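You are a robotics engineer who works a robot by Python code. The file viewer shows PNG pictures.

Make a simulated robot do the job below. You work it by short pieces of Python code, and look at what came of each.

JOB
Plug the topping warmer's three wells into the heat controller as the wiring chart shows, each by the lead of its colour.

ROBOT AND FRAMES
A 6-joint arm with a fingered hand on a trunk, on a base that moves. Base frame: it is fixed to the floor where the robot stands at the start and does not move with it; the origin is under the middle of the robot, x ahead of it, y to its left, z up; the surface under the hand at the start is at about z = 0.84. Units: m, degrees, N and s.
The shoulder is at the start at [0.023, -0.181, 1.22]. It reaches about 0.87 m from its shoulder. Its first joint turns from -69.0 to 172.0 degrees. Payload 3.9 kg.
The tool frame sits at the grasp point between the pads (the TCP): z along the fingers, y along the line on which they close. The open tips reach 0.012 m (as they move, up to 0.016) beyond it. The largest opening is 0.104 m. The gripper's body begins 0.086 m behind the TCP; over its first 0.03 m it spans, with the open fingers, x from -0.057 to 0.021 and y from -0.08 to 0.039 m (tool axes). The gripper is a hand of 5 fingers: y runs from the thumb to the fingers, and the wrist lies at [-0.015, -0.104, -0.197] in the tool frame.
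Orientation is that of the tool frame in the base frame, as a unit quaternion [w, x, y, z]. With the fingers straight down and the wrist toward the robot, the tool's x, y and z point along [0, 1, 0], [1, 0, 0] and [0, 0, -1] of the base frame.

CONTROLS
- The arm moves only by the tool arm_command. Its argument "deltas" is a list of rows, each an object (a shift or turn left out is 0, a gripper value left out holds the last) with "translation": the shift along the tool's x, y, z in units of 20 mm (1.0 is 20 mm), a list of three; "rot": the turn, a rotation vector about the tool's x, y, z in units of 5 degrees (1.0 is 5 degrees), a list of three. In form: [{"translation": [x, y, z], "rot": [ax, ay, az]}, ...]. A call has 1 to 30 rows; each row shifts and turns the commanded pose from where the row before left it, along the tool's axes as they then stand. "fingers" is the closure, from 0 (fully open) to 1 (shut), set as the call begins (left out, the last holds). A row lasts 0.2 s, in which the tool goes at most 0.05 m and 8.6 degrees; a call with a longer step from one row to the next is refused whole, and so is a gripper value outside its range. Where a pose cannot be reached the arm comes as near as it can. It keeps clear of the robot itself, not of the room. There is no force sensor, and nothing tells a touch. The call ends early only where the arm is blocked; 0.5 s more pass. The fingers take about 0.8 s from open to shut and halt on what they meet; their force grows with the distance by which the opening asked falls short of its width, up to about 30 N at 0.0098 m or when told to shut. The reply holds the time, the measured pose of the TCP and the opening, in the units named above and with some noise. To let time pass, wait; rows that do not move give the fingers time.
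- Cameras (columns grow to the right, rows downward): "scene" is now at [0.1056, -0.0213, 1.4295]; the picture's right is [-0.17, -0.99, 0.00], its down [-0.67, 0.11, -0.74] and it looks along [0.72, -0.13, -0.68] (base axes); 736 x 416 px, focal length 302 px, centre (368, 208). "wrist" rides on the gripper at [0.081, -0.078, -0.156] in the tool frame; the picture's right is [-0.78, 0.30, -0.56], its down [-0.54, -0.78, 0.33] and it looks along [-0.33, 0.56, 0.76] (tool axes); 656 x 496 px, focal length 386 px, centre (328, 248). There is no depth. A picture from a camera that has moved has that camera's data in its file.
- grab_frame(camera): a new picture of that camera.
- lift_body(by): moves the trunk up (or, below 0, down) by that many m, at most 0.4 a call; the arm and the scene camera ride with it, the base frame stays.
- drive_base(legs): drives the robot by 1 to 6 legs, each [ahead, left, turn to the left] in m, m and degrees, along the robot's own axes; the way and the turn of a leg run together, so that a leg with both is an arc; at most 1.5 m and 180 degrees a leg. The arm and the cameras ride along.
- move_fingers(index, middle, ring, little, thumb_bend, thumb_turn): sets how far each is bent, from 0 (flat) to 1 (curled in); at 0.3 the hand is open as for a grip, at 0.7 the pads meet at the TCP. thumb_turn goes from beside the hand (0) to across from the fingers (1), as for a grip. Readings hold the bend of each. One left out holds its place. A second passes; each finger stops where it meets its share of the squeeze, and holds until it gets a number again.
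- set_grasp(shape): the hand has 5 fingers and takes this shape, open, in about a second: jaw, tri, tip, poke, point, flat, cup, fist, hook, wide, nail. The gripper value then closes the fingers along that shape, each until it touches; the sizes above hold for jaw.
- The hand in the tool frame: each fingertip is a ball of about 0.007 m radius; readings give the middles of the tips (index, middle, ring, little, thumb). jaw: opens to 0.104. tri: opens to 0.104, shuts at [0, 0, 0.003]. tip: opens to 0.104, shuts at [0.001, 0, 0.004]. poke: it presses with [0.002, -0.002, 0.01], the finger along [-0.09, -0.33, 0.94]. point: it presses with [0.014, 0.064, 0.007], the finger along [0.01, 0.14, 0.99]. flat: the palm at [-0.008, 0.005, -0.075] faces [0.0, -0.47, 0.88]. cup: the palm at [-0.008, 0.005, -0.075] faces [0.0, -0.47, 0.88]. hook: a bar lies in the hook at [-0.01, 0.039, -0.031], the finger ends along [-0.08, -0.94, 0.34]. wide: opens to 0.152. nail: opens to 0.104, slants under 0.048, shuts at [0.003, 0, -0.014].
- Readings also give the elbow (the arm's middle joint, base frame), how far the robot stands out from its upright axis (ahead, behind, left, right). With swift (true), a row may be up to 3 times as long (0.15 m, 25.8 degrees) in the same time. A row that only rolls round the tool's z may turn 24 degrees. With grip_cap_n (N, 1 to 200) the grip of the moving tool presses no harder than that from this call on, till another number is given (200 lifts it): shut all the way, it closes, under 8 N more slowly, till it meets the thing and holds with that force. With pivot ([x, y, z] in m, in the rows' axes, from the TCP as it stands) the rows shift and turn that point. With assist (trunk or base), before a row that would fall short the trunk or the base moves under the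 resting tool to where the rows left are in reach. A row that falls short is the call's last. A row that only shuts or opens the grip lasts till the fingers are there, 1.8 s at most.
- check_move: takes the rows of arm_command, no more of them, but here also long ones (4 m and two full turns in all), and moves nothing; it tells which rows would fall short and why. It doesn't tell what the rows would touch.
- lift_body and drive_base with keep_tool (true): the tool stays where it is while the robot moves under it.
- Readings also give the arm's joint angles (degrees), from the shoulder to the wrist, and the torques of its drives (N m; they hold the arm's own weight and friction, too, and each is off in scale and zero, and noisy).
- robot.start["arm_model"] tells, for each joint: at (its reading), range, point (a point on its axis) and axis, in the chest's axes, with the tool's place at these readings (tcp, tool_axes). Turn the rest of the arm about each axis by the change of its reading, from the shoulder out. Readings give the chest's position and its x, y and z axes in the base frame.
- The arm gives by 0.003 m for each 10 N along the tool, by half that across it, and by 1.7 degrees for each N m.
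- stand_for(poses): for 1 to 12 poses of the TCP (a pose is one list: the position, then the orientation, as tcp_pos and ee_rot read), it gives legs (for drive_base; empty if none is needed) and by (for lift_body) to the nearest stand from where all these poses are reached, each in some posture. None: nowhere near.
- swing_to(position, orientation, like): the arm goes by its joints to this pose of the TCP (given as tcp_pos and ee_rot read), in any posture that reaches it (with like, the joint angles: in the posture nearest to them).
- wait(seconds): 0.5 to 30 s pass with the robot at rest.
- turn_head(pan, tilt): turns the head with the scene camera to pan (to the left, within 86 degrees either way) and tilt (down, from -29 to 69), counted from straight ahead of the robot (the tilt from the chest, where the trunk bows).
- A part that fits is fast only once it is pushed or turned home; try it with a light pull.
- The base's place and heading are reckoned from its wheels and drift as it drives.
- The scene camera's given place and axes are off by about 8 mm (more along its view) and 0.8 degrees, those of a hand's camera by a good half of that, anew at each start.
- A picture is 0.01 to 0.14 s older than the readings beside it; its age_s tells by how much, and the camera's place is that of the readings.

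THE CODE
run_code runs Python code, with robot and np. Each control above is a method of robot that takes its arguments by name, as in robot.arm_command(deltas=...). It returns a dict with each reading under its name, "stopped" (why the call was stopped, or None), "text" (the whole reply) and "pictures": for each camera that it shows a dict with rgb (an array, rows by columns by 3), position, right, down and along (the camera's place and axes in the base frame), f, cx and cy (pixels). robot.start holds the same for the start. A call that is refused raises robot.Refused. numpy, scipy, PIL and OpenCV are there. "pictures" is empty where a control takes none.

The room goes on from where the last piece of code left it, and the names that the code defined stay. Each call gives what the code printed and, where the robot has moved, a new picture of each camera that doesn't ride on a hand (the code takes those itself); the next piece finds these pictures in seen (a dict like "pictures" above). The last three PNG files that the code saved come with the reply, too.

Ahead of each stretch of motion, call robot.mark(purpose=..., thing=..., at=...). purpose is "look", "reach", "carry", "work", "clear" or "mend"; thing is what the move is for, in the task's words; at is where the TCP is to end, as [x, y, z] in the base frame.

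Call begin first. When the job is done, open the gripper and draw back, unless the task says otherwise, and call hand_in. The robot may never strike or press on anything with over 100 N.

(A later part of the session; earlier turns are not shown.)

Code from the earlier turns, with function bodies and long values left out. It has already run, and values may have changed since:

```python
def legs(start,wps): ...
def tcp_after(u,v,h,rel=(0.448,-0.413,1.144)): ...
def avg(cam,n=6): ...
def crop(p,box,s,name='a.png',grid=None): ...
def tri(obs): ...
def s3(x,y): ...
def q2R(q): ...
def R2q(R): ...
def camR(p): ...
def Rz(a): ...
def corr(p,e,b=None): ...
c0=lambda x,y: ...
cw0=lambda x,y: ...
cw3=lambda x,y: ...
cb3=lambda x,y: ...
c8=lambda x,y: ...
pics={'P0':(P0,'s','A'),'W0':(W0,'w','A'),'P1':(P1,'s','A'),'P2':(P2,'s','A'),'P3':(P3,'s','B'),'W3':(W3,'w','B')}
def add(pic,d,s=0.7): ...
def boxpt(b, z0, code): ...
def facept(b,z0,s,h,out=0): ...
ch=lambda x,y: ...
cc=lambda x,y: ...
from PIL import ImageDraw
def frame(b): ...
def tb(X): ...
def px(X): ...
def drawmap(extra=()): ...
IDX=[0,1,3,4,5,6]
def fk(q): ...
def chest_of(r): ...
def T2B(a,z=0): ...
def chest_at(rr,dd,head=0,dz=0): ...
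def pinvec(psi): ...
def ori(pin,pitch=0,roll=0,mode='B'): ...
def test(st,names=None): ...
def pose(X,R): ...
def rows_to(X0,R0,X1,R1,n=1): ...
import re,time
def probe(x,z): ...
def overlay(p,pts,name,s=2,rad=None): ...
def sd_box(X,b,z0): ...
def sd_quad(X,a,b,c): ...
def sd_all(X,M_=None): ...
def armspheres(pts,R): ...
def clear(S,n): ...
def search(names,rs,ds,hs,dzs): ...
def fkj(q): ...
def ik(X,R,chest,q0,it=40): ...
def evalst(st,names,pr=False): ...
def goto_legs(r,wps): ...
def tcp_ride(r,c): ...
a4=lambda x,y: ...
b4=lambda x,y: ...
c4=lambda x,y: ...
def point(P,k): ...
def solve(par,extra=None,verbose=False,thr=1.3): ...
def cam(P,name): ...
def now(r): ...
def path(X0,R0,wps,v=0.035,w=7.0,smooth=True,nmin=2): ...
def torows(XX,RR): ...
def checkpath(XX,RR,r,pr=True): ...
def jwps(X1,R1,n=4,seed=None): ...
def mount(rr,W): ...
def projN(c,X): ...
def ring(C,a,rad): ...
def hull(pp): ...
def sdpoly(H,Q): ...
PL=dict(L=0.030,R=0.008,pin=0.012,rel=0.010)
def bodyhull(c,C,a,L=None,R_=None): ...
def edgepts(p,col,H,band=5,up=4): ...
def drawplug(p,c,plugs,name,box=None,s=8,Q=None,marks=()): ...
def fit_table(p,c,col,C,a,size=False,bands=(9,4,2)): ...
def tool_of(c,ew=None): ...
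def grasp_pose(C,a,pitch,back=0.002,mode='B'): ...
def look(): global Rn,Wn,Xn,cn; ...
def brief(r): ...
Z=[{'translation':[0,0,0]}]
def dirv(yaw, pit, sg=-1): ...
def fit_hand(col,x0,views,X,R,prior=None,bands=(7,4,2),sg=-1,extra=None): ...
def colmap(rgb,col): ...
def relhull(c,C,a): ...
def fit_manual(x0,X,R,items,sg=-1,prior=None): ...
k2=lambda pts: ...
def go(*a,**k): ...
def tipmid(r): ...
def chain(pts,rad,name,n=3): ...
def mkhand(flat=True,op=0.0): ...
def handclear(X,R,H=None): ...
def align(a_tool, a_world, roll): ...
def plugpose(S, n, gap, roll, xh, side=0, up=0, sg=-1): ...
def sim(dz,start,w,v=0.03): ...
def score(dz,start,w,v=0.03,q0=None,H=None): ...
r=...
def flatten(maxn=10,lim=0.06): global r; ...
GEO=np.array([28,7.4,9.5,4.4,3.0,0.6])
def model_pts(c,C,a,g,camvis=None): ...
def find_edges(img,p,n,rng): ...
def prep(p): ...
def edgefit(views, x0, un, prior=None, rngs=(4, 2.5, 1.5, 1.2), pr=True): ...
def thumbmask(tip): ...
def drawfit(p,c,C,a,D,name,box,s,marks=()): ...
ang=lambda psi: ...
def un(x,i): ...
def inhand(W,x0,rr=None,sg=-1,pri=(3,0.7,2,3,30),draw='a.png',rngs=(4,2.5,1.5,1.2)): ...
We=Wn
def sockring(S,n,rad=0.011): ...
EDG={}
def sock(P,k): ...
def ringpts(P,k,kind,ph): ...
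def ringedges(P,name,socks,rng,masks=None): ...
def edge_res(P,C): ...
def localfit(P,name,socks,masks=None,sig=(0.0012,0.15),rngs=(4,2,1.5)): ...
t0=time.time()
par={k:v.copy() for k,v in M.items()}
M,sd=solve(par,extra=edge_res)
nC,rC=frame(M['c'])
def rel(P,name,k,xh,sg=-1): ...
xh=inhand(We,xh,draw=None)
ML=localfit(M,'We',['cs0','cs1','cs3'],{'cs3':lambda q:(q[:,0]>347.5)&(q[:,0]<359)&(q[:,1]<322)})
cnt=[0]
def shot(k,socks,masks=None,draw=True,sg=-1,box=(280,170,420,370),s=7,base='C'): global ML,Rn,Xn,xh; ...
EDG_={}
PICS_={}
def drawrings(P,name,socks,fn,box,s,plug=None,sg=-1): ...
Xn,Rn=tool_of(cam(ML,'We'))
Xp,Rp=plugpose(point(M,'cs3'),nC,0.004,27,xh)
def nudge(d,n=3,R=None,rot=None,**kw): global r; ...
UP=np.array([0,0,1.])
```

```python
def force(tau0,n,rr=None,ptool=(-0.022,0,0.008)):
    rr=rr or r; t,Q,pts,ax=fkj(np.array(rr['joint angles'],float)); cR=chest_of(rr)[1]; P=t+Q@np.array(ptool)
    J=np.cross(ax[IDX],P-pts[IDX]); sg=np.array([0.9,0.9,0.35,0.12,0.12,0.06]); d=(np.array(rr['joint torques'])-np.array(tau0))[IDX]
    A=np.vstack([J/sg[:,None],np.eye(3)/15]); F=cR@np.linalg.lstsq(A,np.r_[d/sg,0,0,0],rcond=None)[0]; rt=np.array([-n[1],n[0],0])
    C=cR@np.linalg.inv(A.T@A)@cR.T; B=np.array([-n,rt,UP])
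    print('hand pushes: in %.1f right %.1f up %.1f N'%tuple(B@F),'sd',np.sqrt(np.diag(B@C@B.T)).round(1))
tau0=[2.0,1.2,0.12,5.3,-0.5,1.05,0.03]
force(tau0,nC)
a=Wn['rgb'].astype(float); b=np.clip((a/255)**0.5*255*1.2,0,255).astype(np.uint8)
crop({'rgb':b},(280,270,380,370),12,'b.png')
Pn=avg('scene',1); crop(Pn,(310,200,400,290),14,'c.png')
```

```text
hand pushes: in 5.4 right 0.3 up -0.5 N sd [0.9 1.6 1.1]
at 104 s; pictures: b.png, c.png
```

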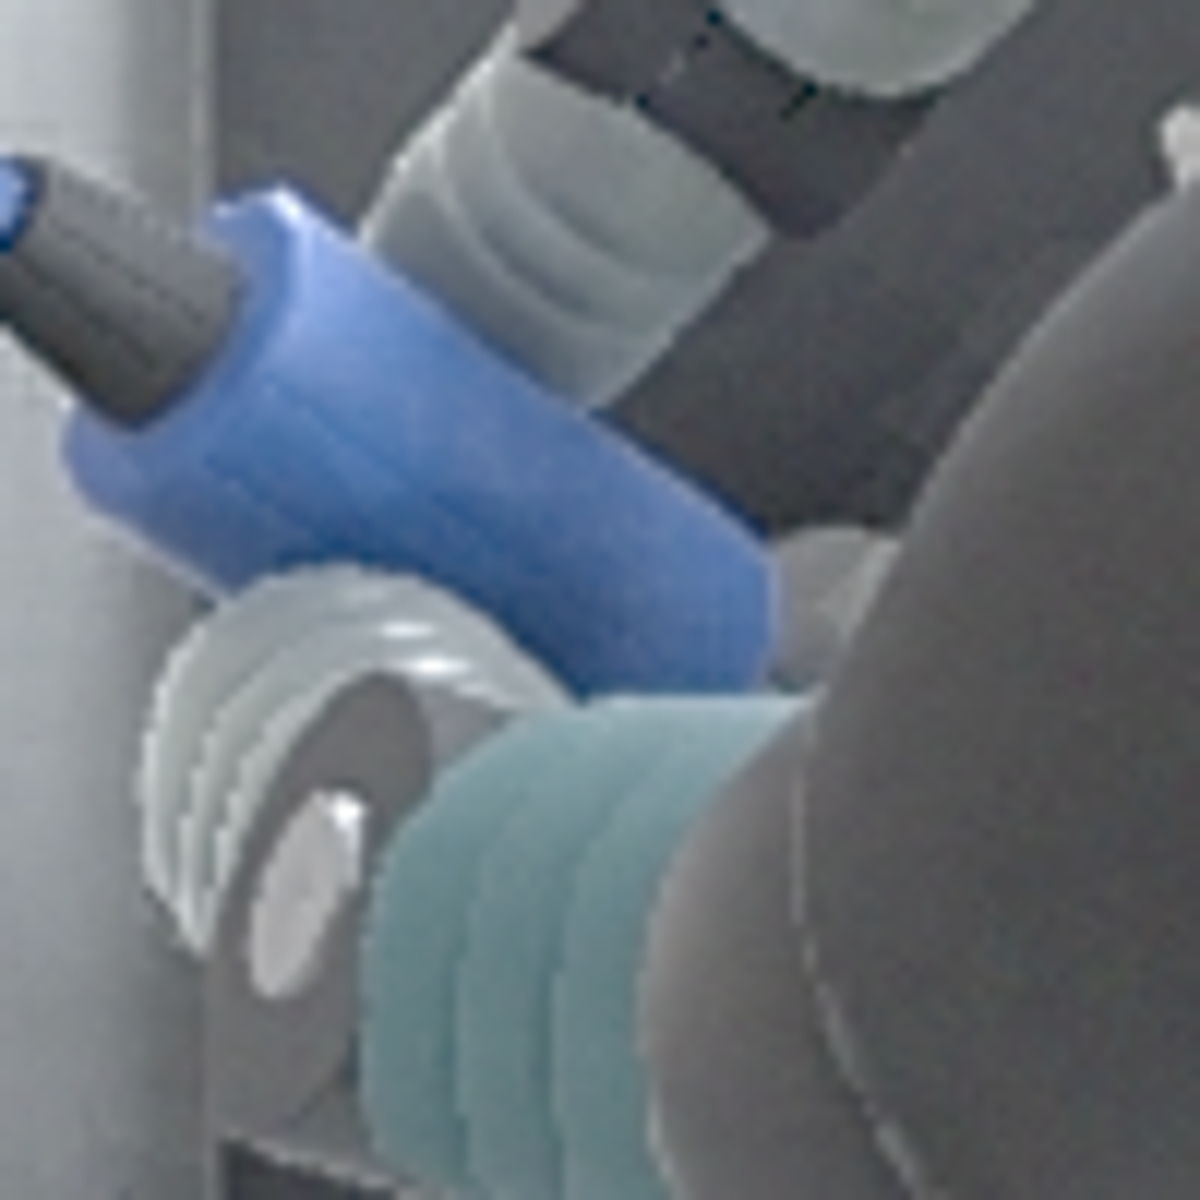

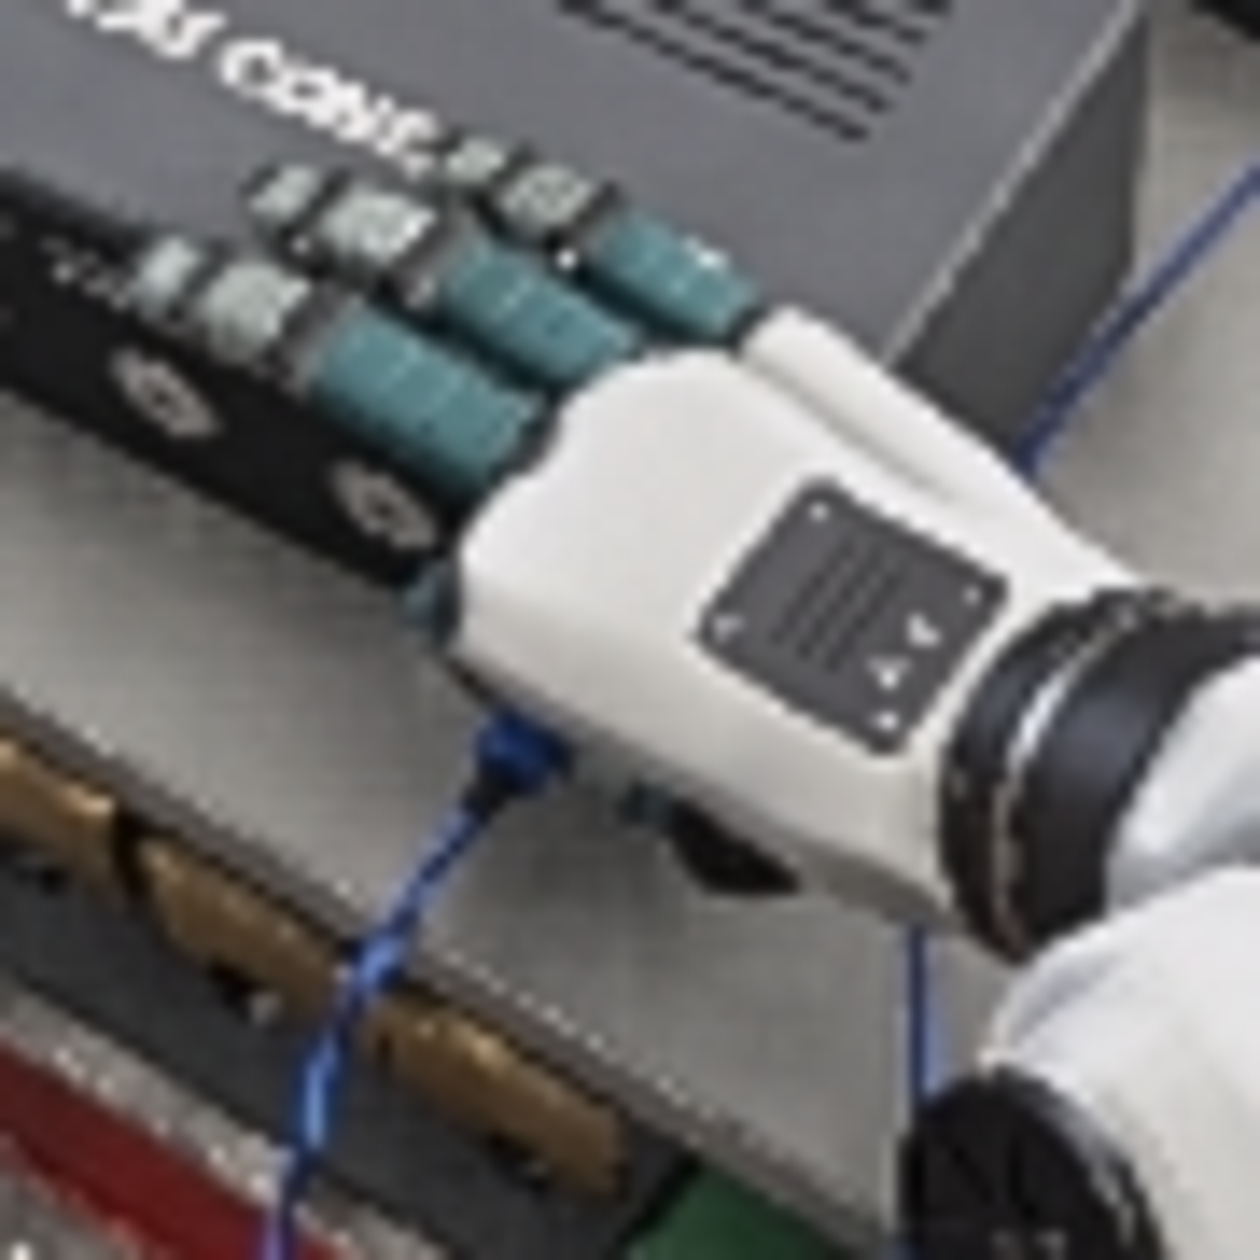

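```python
nudge(-nC*0.003-UP*0.0004-rC*0.0003,3); force(tau0,nC)
shot('cs3',['cs0','cs1'],box=(270,170,420,370))
```

```text
104.6 None 0.0094 [3.46, 3.98, 0.32, 4.98, -1.66, 1.69, -0.14] [0.001, 0.012, 0.0053] [0.003, -0.0134, 0.0027] []
hand pushes: in 6.9 right 0.5 up -0.7 N sd [0.9 1.6 1.1]
fit [ 5.09 -1.79  0.95  5.58 11.32] sd [0.29 0.34 0.62 0.34 0.58] rms 0.34
  tip in tool [-17.84   0.45   5.56] pinch mid [ 2.  -0.7  4. ]
S3 corr [-0.07  0.16  0.23 -0.06  0.02  0.  ] rms px 0.1 [('cs0', 'o', 28), ('cs0', 'h', 10), ('cs1', 'o', 28), ('cs1', 'h', 10)]
tip: gap -1.5 right 0.5 up 0.9 | axis right -3.6 up 1.4 deg
at 105 s; pictures: scene, a.png
```

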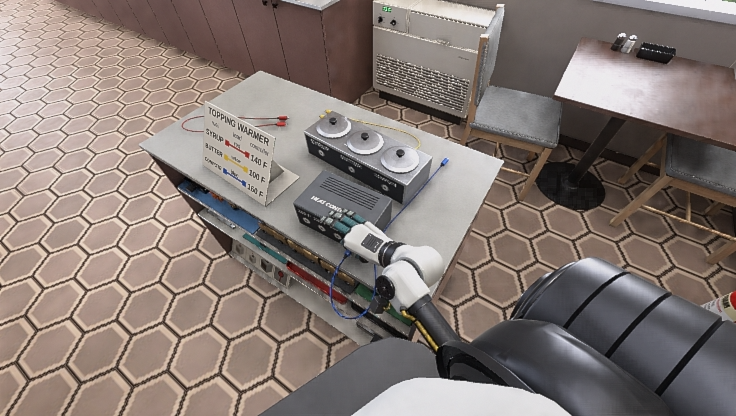

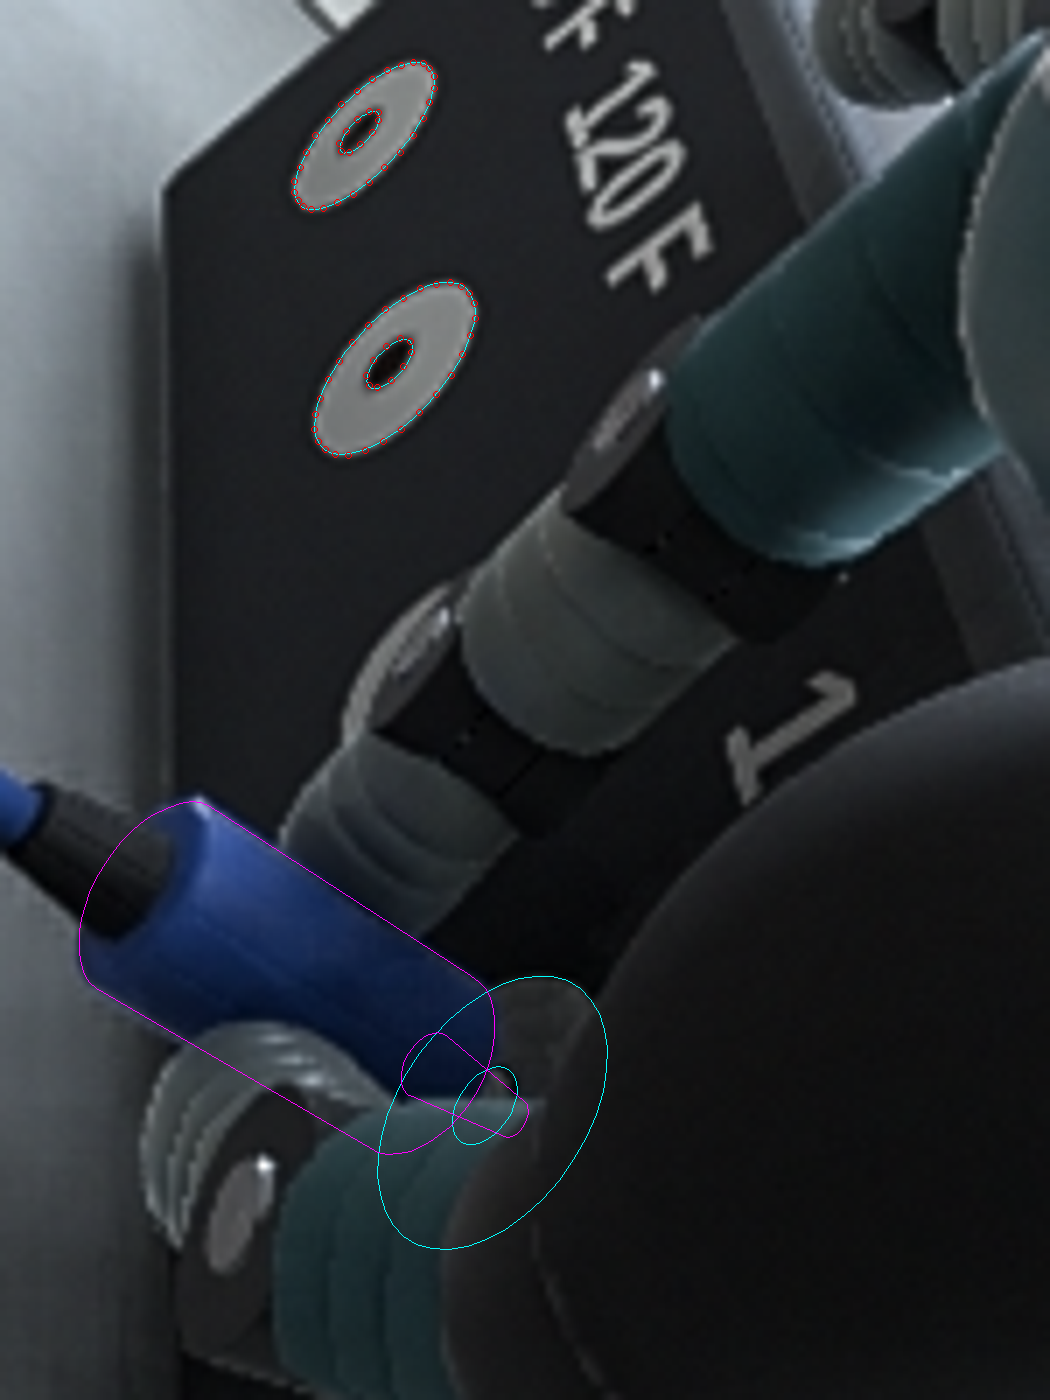

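```python
def gam(W,g=0.5): a=W['rgb'].astype(float); q=dict(W); q['rgb']=np.clip((a/255)**g*255*1.25,0,255).astype(np.uint8); return q
crop(gam(Wn),(305,295,365,345),24,'b.png')
k_=corr(pics['T'][0],M['ew'])
xt=inhand(Wn,[2.5,-0.5,4,2,8],draw=None,pri=(3,0.5,1,3,30),rngs=(2.5,2,1.5))
un=lambda x,i:(x[:3]/1000,dirv(x[3],x[4]),GEO)
x,D=edgefit([(gam(Wn),k_,thumbmask(r['fingertips'][4]))],xt,un,None,(2,1.5)); drawfit(gam(Wn),k_,*un(x,0)[:2],D[0],'a.png',(260,260,380,350),13)
```

```text
fit [ 4.1  -0.6   3.2   3.77  7.43] sd [0.25 0.28 0.54 0.38 0.63] rms 0.5
  tip in tool [-19.15   0.93   6.24] pinch mid [ 2.  -0.7  4. ]
fit [ 3.69 -0.06  4.21  2.72  5.52] sd [0.27 0.31 0.58 0.33 0.53] rms 0.23
at 105 s; pictures: b.png, a.png
```

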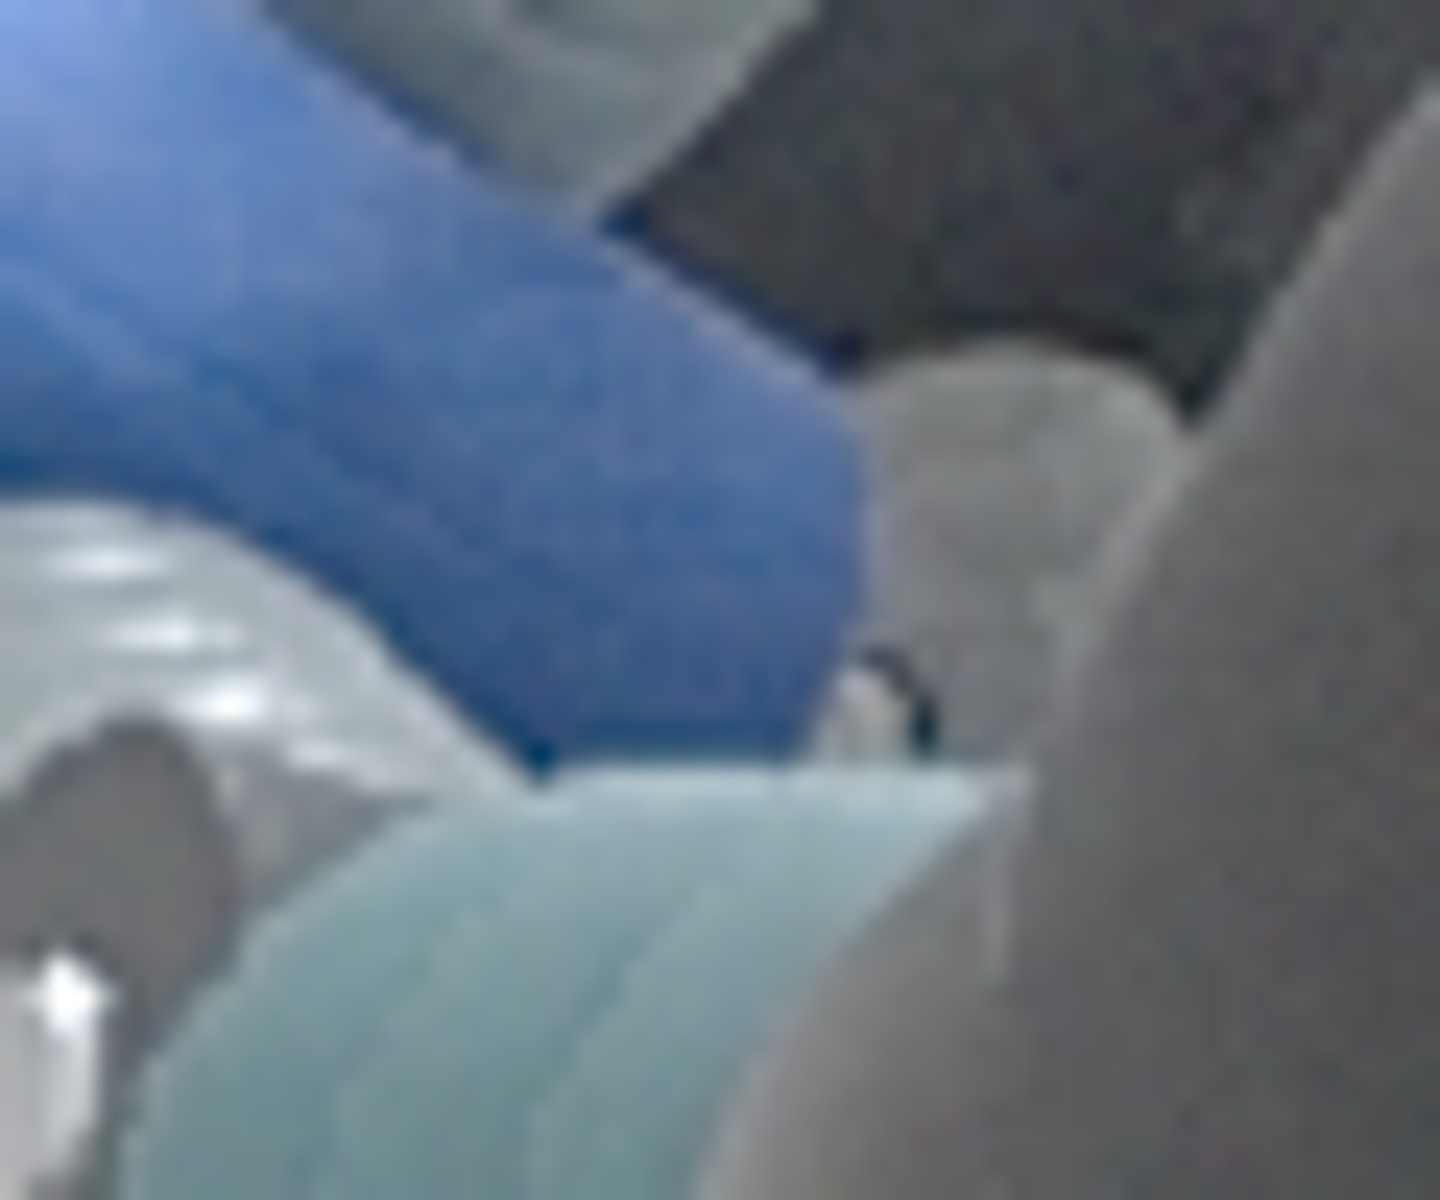

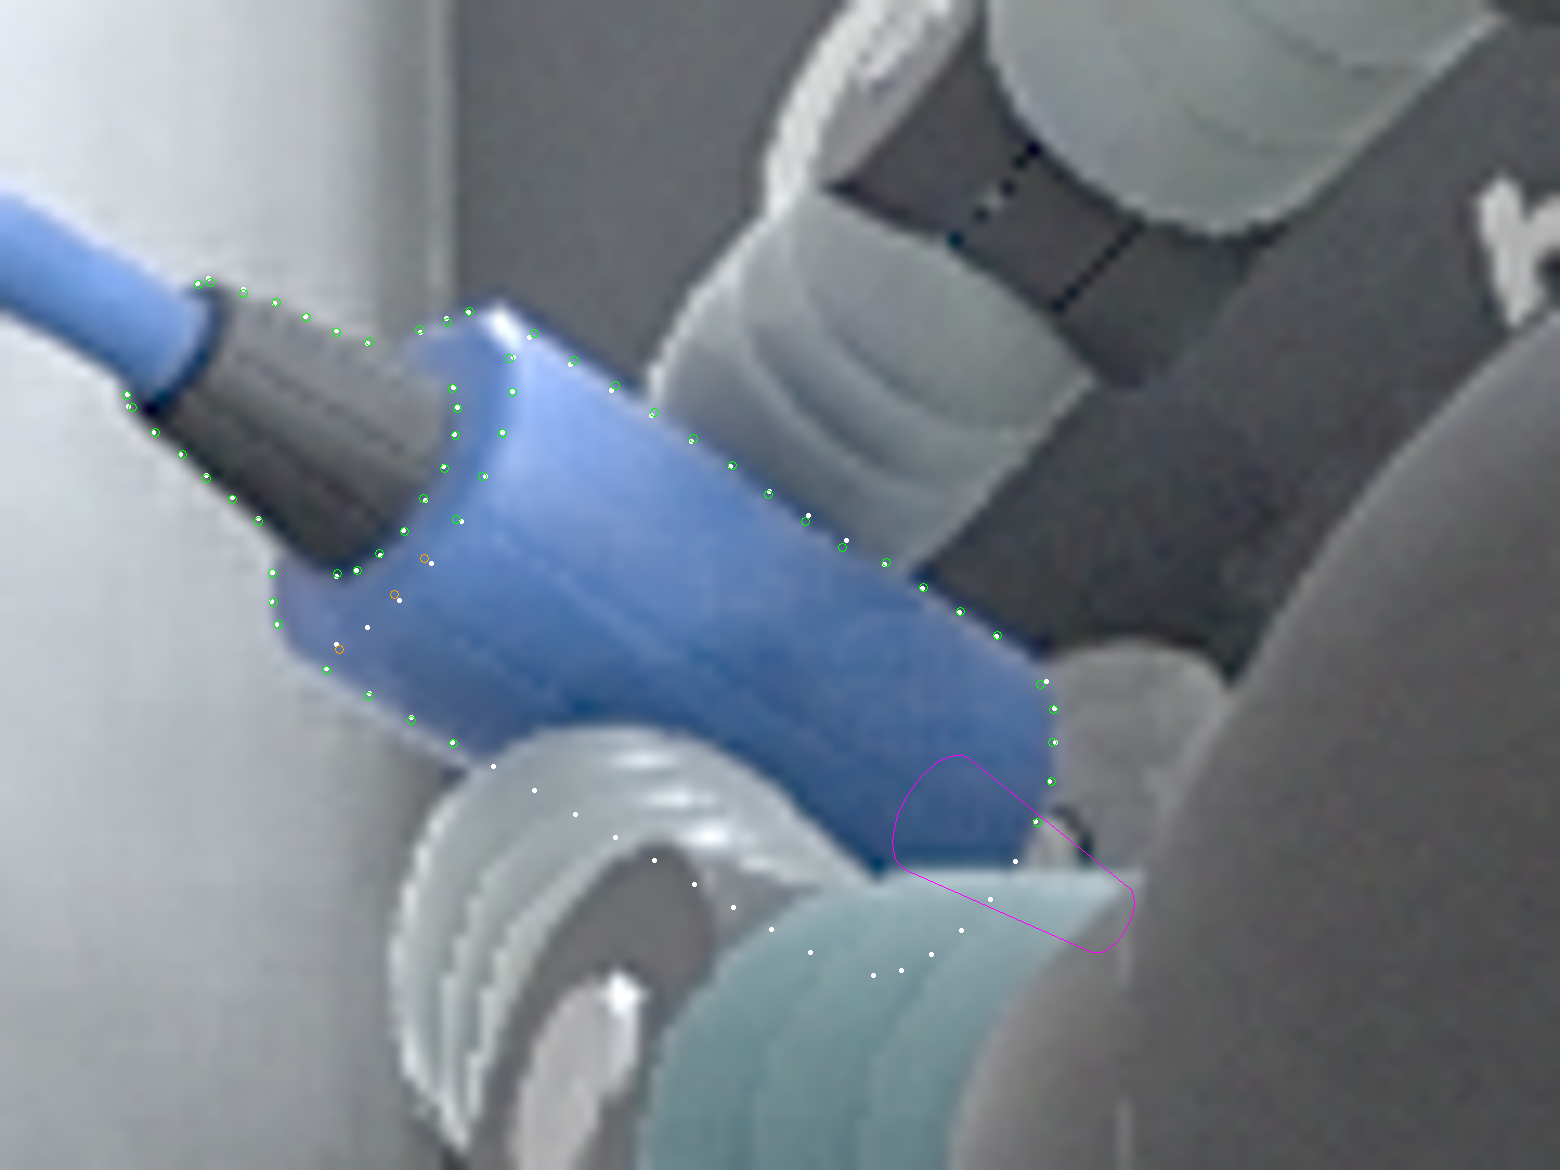

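```python
xh=x.copy(); nm='S%d'%cnt[0]; pics[nm]=PICS_[nm]; rel(ML,nm,'cs3',xh); pics.pop(nm)
_inhand=inhand
def inhand(W,*a,**k): return _inhand(gam(W),*a,**k)
r=robot.arm_command(deltas=Z*3,grip_cap_n=30); print(r['opening'],r['bend'],r['fingertips'][0],r['fingertips'][4]); force(tau0,nC)
shot('cs3',['cs0','cs1'],draw=False); crop(gam(Wn),(260,260,380,350),12,'a.png')
```

```text
tip: gap -3.5 right -0.2 up 0.7 | axis right 1.5 up 5.3 deg
0.0094 [0.65, 0.0, 0.01, 0.0, 0.4, 1.0] [0.001, 0.012, 0.0053] [0.003, -0.0134, 0.0027]
hand pushes: in 6.4 right 1.3 up -0.4 N sd [0.9 1.6 1.1]
fit [ 3.79 -0.1   4.16  2.51  5.31] sd [0.24 0.27 0.5  0.32 0.5 ] rms 0.2
  tip in tool [-19.58   0.92   6.34] pinch mid [ 2.  -0.7  4. ]
S4 corr [-0.15  0.11  0.28 -0.07  0.04  0.02] rms px 0.11 [('cs0', 'o', 28), ('cs0', 'h', 10), ('cs1', 'o', 28), ('cs1', 'h', 10)]
tip: gap -3.5 right -0.1 up 0.7 | axis right 1.8 up 5.4 deg
at 106 s; pictures: scene, a.png
```

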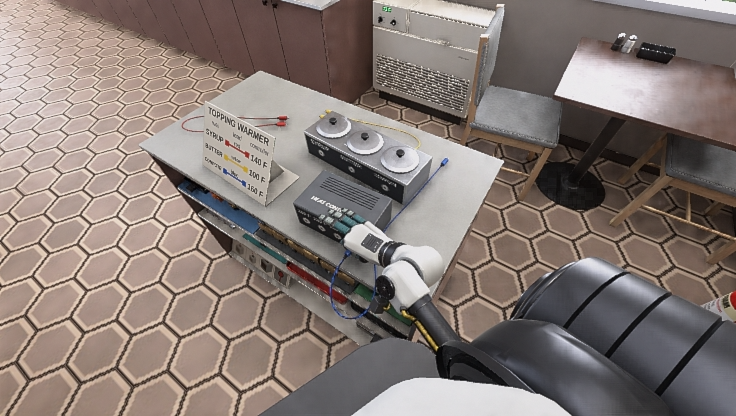

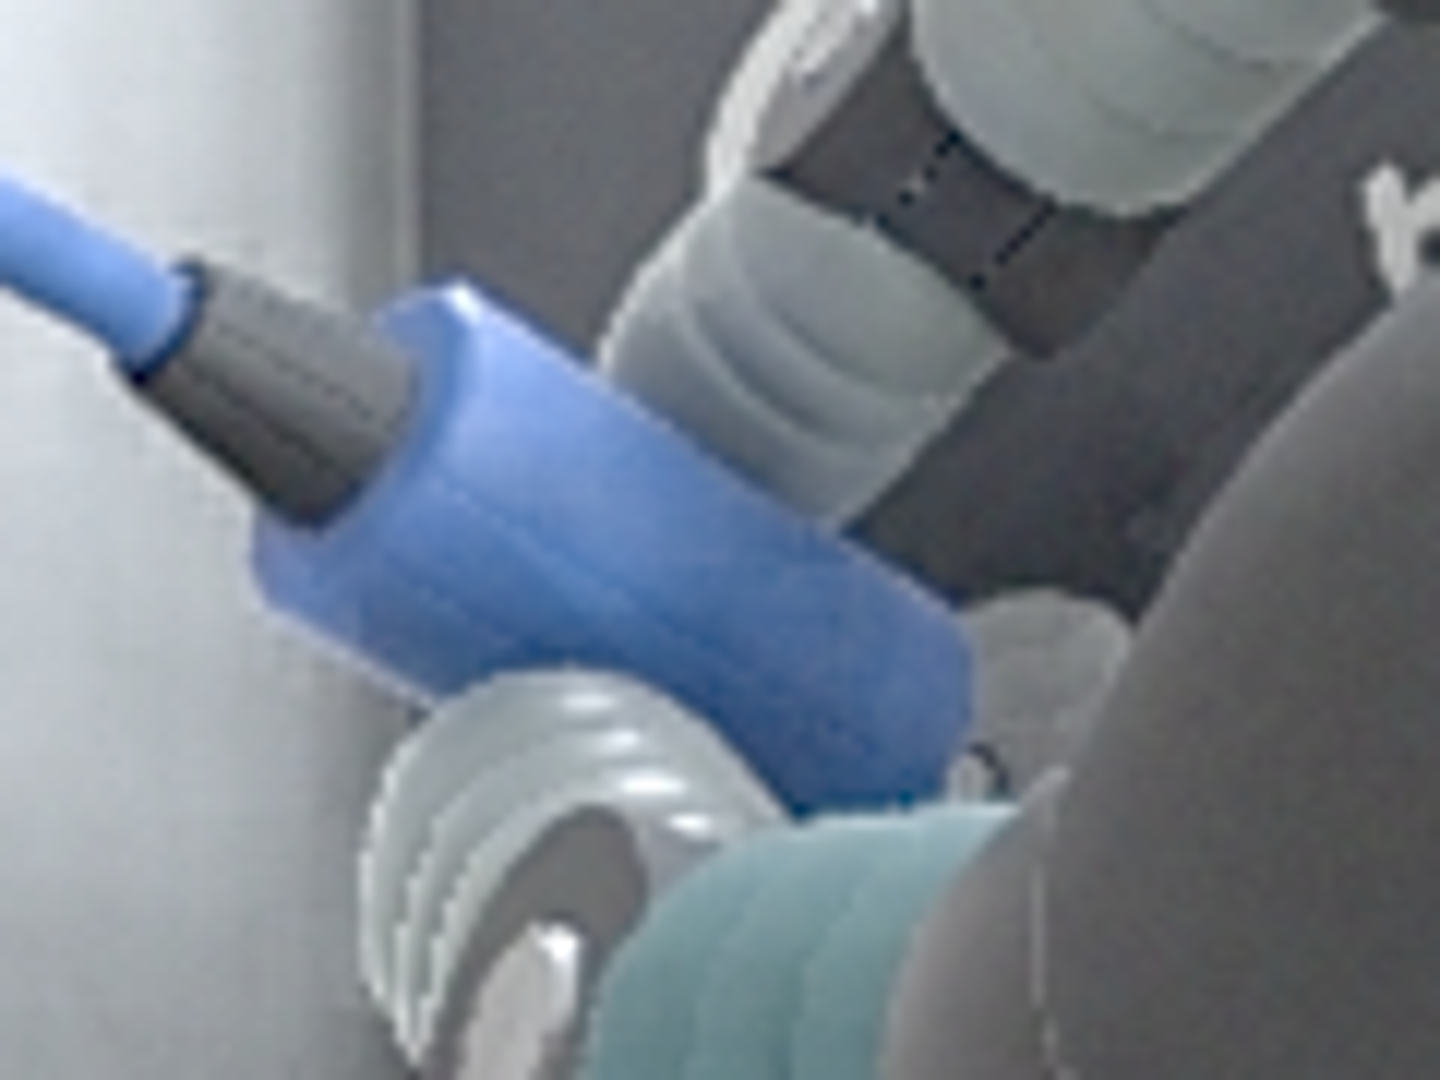

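```python
nudge(UP*0.0018+rC*0.0005-nC*0.004,4); force(tau0,nC)
shot('cs3',['cs0','cs1'],draw=False); crop(gam(Wn),(250,250,380,350),11,'a.png')
```

```text
106.7 None 0.0095 [3.51, 4.11, 0.0, 5.16, -1.81, 1.53, -0.13] [0.001, 0.012, 0.0053] [0.0027, -0.0128, 0.0033] []
hand pushes: in 6.3 right 3.0 up 0.5 N sd [0.9 1.6 1.1]
fit [ 8.2  -2.22  0.    5.24 15.83] sd [0.31 0.38 0.69 0.35 0.49] rms 0.38
  tip in tool [-14.32  -0.16   6.41] pinch mid [ 1.8 -0.4  4.3]
S5 corr [-0.03  0.15  0.21 -0.09  0.08  0.02] rms px 0.12 [('cs0', 'o', 28), ('cs0', 'h', 10), ('cs1', 'o', 28), ('cs1', 'h', 10)]
tip: gap -1.1 right 1.4 up 1.4 | axis right -5.2 up -3.0 deg
at 107 s; pictures: scene, a.png
```

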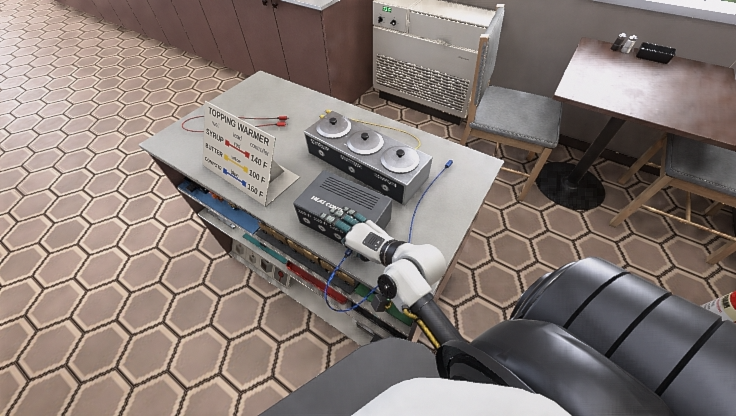

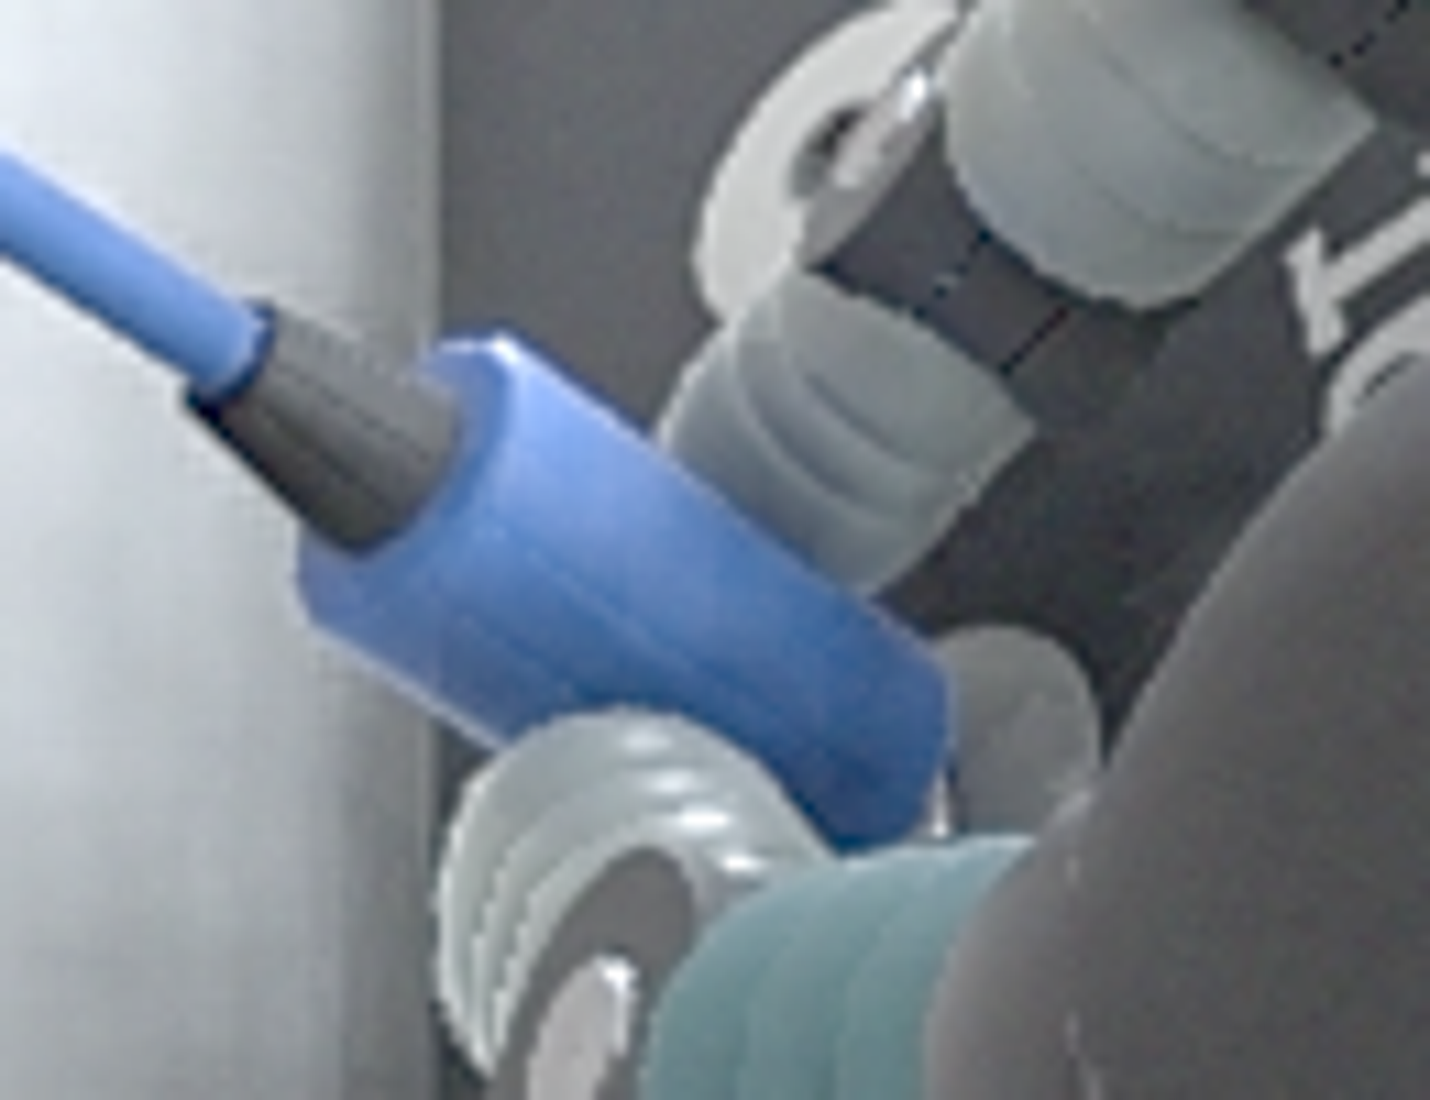

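```python
def inhand(W,x0,rr=None,sg=-1,pri=(5,0.7,1.5,4,30),draw=None,dx=(0,2,4,-2)):
    rr=rr or r; k=corr(pics['T'][0],M['ew']); f=np.array(rr['fingertips']); mid=(f[0]+f[4])/2*1000; G=gam(W); best=None
    un=lambda x,i:(x[:3]/1000,dirv(x[3],x[4],sg),GEO); mk=thumbmask(f[4])
    for d in dx:
      for dp in(0,6,-6):
        s0=np.array(x0,float)+np.array([d,0,0,0,dp]); s0[1]=mid[1]+0.3; s0[2]=mid[2]+0.2+np.tan(np.radians(s0[4]))*(s0[0]-mid[0])*sg; pm=s0.copy()
        x,D=edgefit([(G,k,mk)],s0,un,(pm,np.array(pri,float)),(3,2,1.5,1.2),pr=False)
        pp,n,K,_=model_pts(k,*un(x,0),D[0][3]); q,st=find_edges(prep(G),pp,n,1.5); e=np.abs(((pp-q)*n).sum(1)); m=mk(pp); sc=(m*(st>5)*np.exp(-(e/0.45)**2)).sum()/m.sum()
        if best is None or sc>best[0]: best=(sc,x,D)
        if sc>0.8: break
      if best[0]>0.8: break
    sc,x,D=best; C,a,_=un(x,0); print('in hand',x.round(2),'score %.2f'%sc,'tip',((C+a*(PL['L']/2+PL['pin']))*1000).round(1),'pinch mid',mid.round(1))
    if draw: drawfit(G,k,C,a,D[0],draw,(250,250,380,350),11)
    return x
xh=inhand(Wn,[5,0,4,2,10],draw='a.png'); nm='S%d'%cnt[0]; pics[nm]=PICS_[nm]; rel(ML,nm,'cs3',xh); pics.pop(nm);
```

```text
in hand [6.38 0.19 4.57 2.04 9.41] score 0.76 tip [-16.8   1.    8.4] pinch mid [ 1.8 -0.4  4.3]
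tip: gap -3.9 right -0.2 up 0.6 | axis right 0.5 up 1.3 deg
at 107 s; pictures: a.png
```

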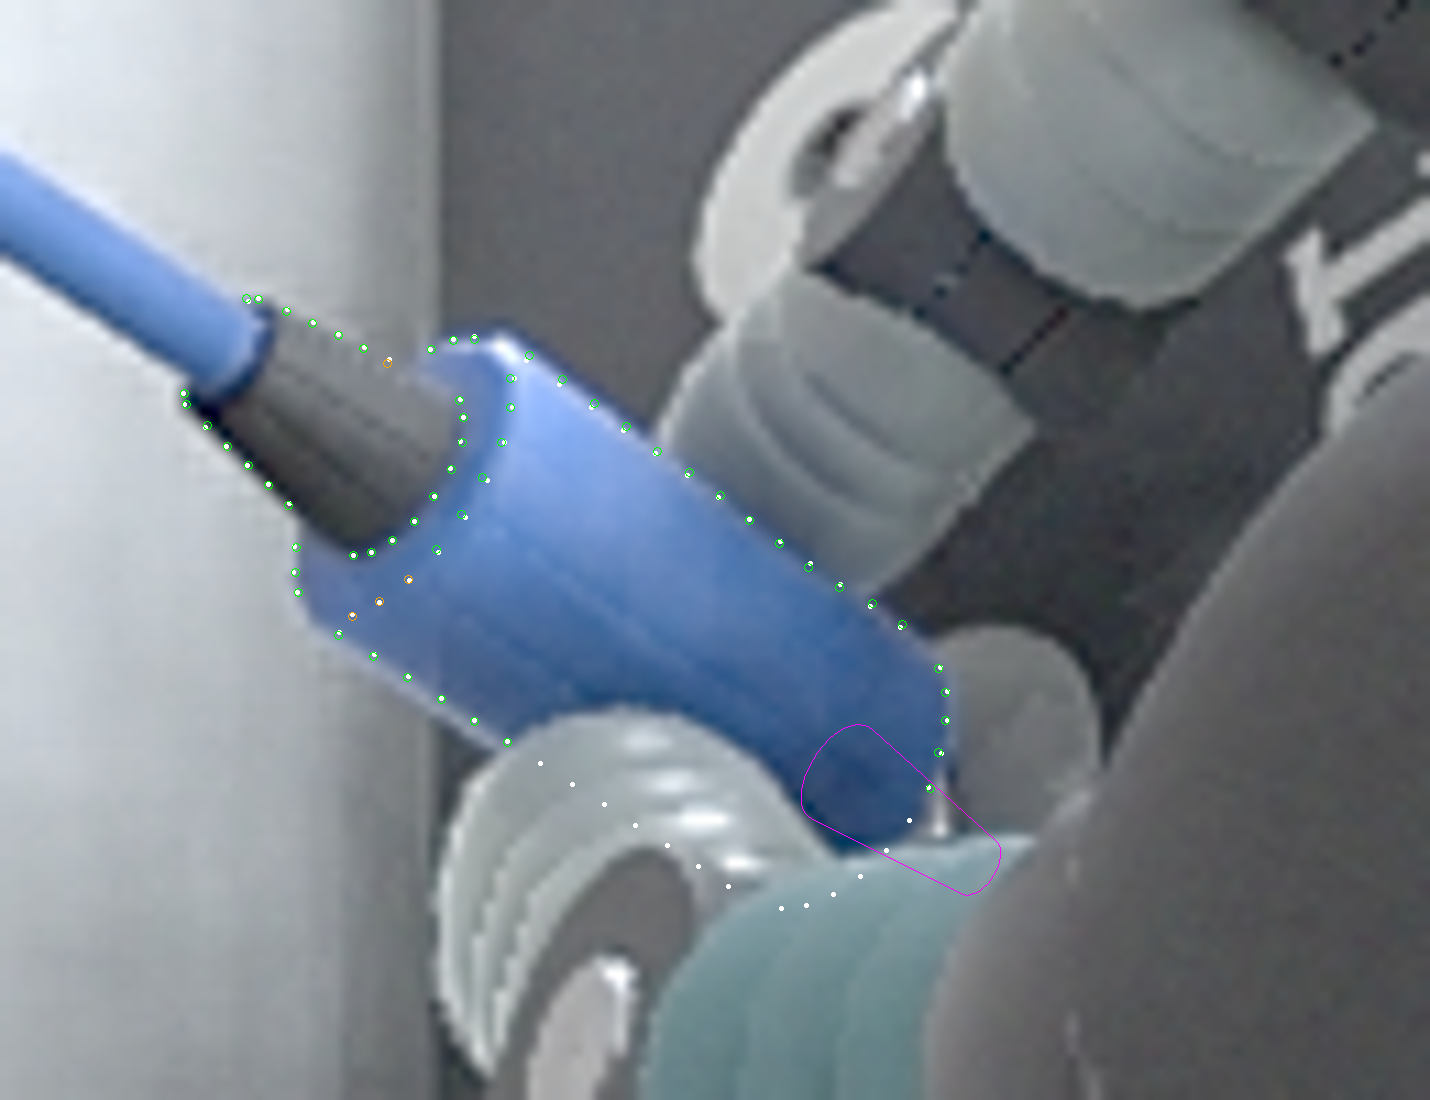

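```python
robot.mark(purpose="mend", thing="blue lead's plug, slipping in the pinch", at=list(map(float,Xn+nC*0.006)))
nudge(nC*0.006-rC*0.0004,4); force(tau0,nC)
xh[0]-=2
shot('cs3',['cs0','cs1'],draw=False); crop(gam(Wn),(250,250,380,350),11,'a.png')
```

```text
107.9 None 0.0095 [2.5, 0.78, 0.18, 5.13, -0.12, 0.66, 0.1] [0.001, 0.012, 0.0053] [0.0005, -0.0122, 0.0036] []
hand pushes: in -2.1 right -0.4 up -0.6 N sd [0.9 1.6 1.1]
in hand [4.48 0.1  5.16 3.34 6.81] score 0.71 tip [-18.8   1.5   7.9] pinch mid [ 0.8 -0.1  4.4]
S6 corr [ 0.45 -0.44  0.58 -0.11  0.09  0.02] rms px 0.14 [('cs0', 'o', 28), ('cs0', 'h', 10), ('cs1', 'o', 28), ('cs1', 'h', 10)]
tip: gap -3.6 right 0.4 up 0.7 | axis right 0.6 up 4.7 deg
at 108 s; pictures: scene, a.png
```

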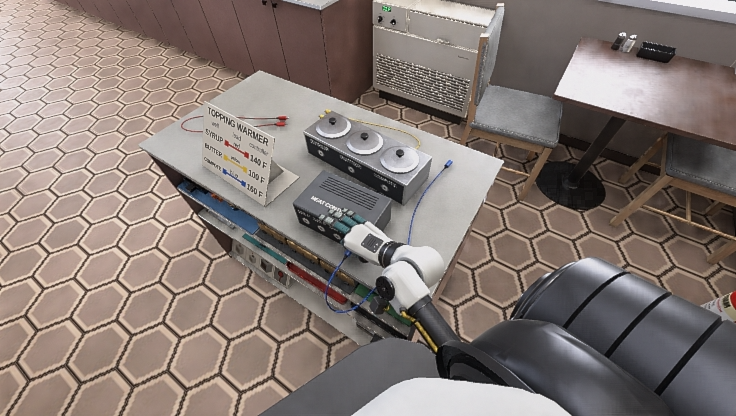

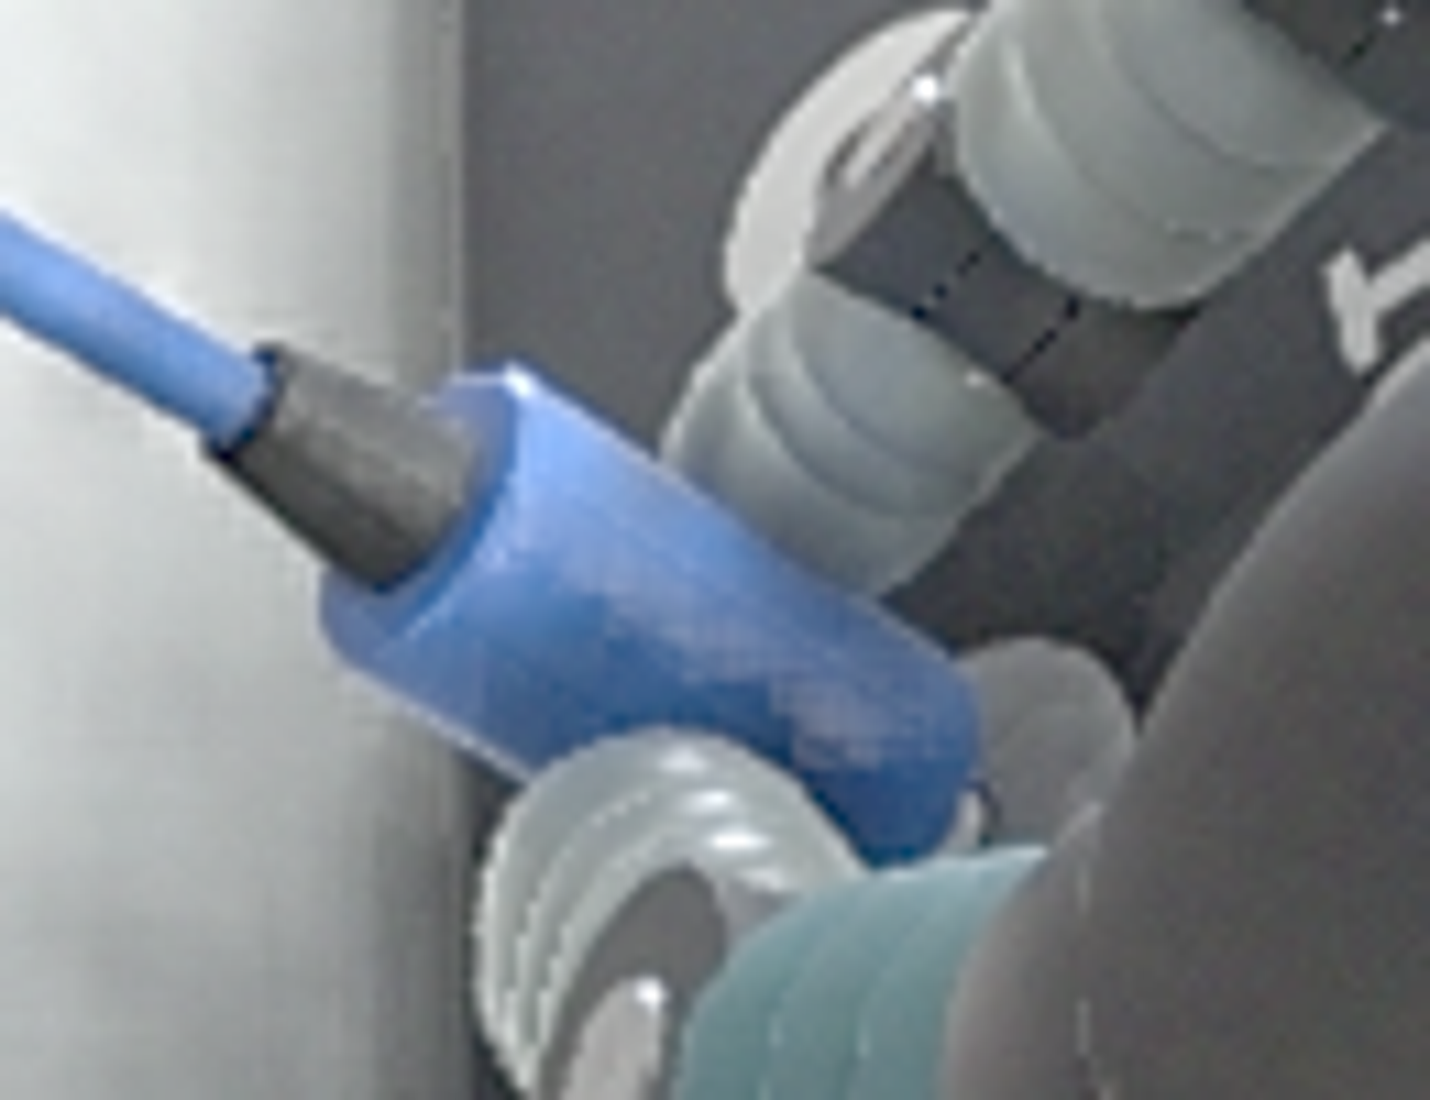

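```python
nudge(-nC*0.0008,1)
r=robot.move_fingers(thumb_bend=0.62); print(r['opening'],r['bend'],r['fingertips'][0],r['fingertips'][4]); force(tau0,nC)
def plugw(name,x0,k,tips=None):
    # plug pose relative to socket k: right, up, gap of the tip (mm), axis right, axis up (deg)
    c=cam(ML,name); S,n,rt=sock(ML,k); W=gam(pics[name][0]); mk=thumbmask(r['fingertips'][4]) if tips is None else tips
    def un(x,i):
        a=-n+rt*np.tan(np.radians(x[3]))+UP*np.tan(np.radians(x[4])); a/=np.linalg.norm(a); return S+(rt*x[0]+UP*x[1]+n*x[2])/1000-a*(PL['L']/2+PL['pin']),a,GEO
    best=None
    for dg in(0,-2,2,-4):
        s0=np.array(x0,float)+np.array([0,0,dg,0,0]); pm=np.array([0,0.3,s0[2],0,0])
        x,D=edgefit([(W,c,mk or None)],s0,un,(pm,np.array([.5,.5,10,10,10])),(3,2,1.5,1.2),pr=False)
        pp,nn,K,_=model_pts(c,*un(x,0),D[0][3]); q,st=find_edges(prep(W),pp,nn,1.5); e=np.abs(((pp-q)*nn).sum(1)); m=mk(pp) if mk else np.ones(len(pp)); sc=(m*(st>5)*np.exp(-(e/0.45)**2)).sum()/m.sum()
        if best is None or sc>best[0]: best=(sc,x,D)
    sc,x,D=best; X,R=tool_of(c); C,a,_=un(x,0); f=np.array(r['fingertips'])
    print('plug: right %.1f up %.1f gap %.1f axis right %.1f up %.1f'%tuple(x),'score %.2f'%sc)
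    for nm,i in(('index',0),('thumb',4)): d=(X+R@f[i]-C)*1000; print('  ',nm,'ahead of centre %.1f right %.1f up %.1f'%(d@a,d@rt,d[2]))
    return x,C,a,D[0]
def shot2(k,socks,x0,base='C',masks=None,tips=None):
    global ML,Xn,Rn,xw
    look(); cnt[0]+=1; name='S%d'%cnt[0]; pics[name]=(Wn,'w',base); ML=localfit(M,name,socks,masks,rngs=(3,2,1.5)); c=cam(ML,name); Xn,Rn=tool_of(c)
    xw,C,a,D=plugw(name,x0,k,tips); u=projN(c,[C])[0].astype(int); S,n,rt=sock(ML,k)
    drawfit(gam(Wn),c,C,a,D,'a.png',(u[0]-60,u[1]-55,u[0]+70,u[1]+50),10,marks=[ring(S,n,0.0111)])
    EDG_[name]=EDG.pop(name); PICS_[name]=pics.pop(name)
shot2('cs3',['cs0','cs1'],[0,0.5,-3.6,0,4])
```

```text
108.4 None 0.0094 [2.75, 0.35, 0.27, 5.2, -0.14, 0.74, 0.11] [0.001, 0.012, 0.0053] [0.0005, -0.0122, 0.0036] []
0.024 [0.7, 0.0, 0.01, 0.0, 0.37, 1.0] [0.001, 0.0086, 0.0029] [-0.0018, -0.0314, 0.0034]
hand pushes: in -0.6 right 3.6 up -1.2 N sd [0.9 1.6 1.1]
S7 corr [ 0.67 -0.34  0.3  -0.06  0.13  0.04] rms px 0.14 [('cs0', 'o', 28), ('cs0', 'h', 10), ('cs1', 'o', 28), ('cs1', 'h', 10)]
plug: right 3.2 up 0.1 gap -1.7 axis right -1.5 up 0.5 score 0.30
   index ahead of centre 5.0 right -12.4 up 6.0
   thumb ahead of centre 5.5 right 23.2 up -12.4
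at 109 s; pictures: scene, a.png
```

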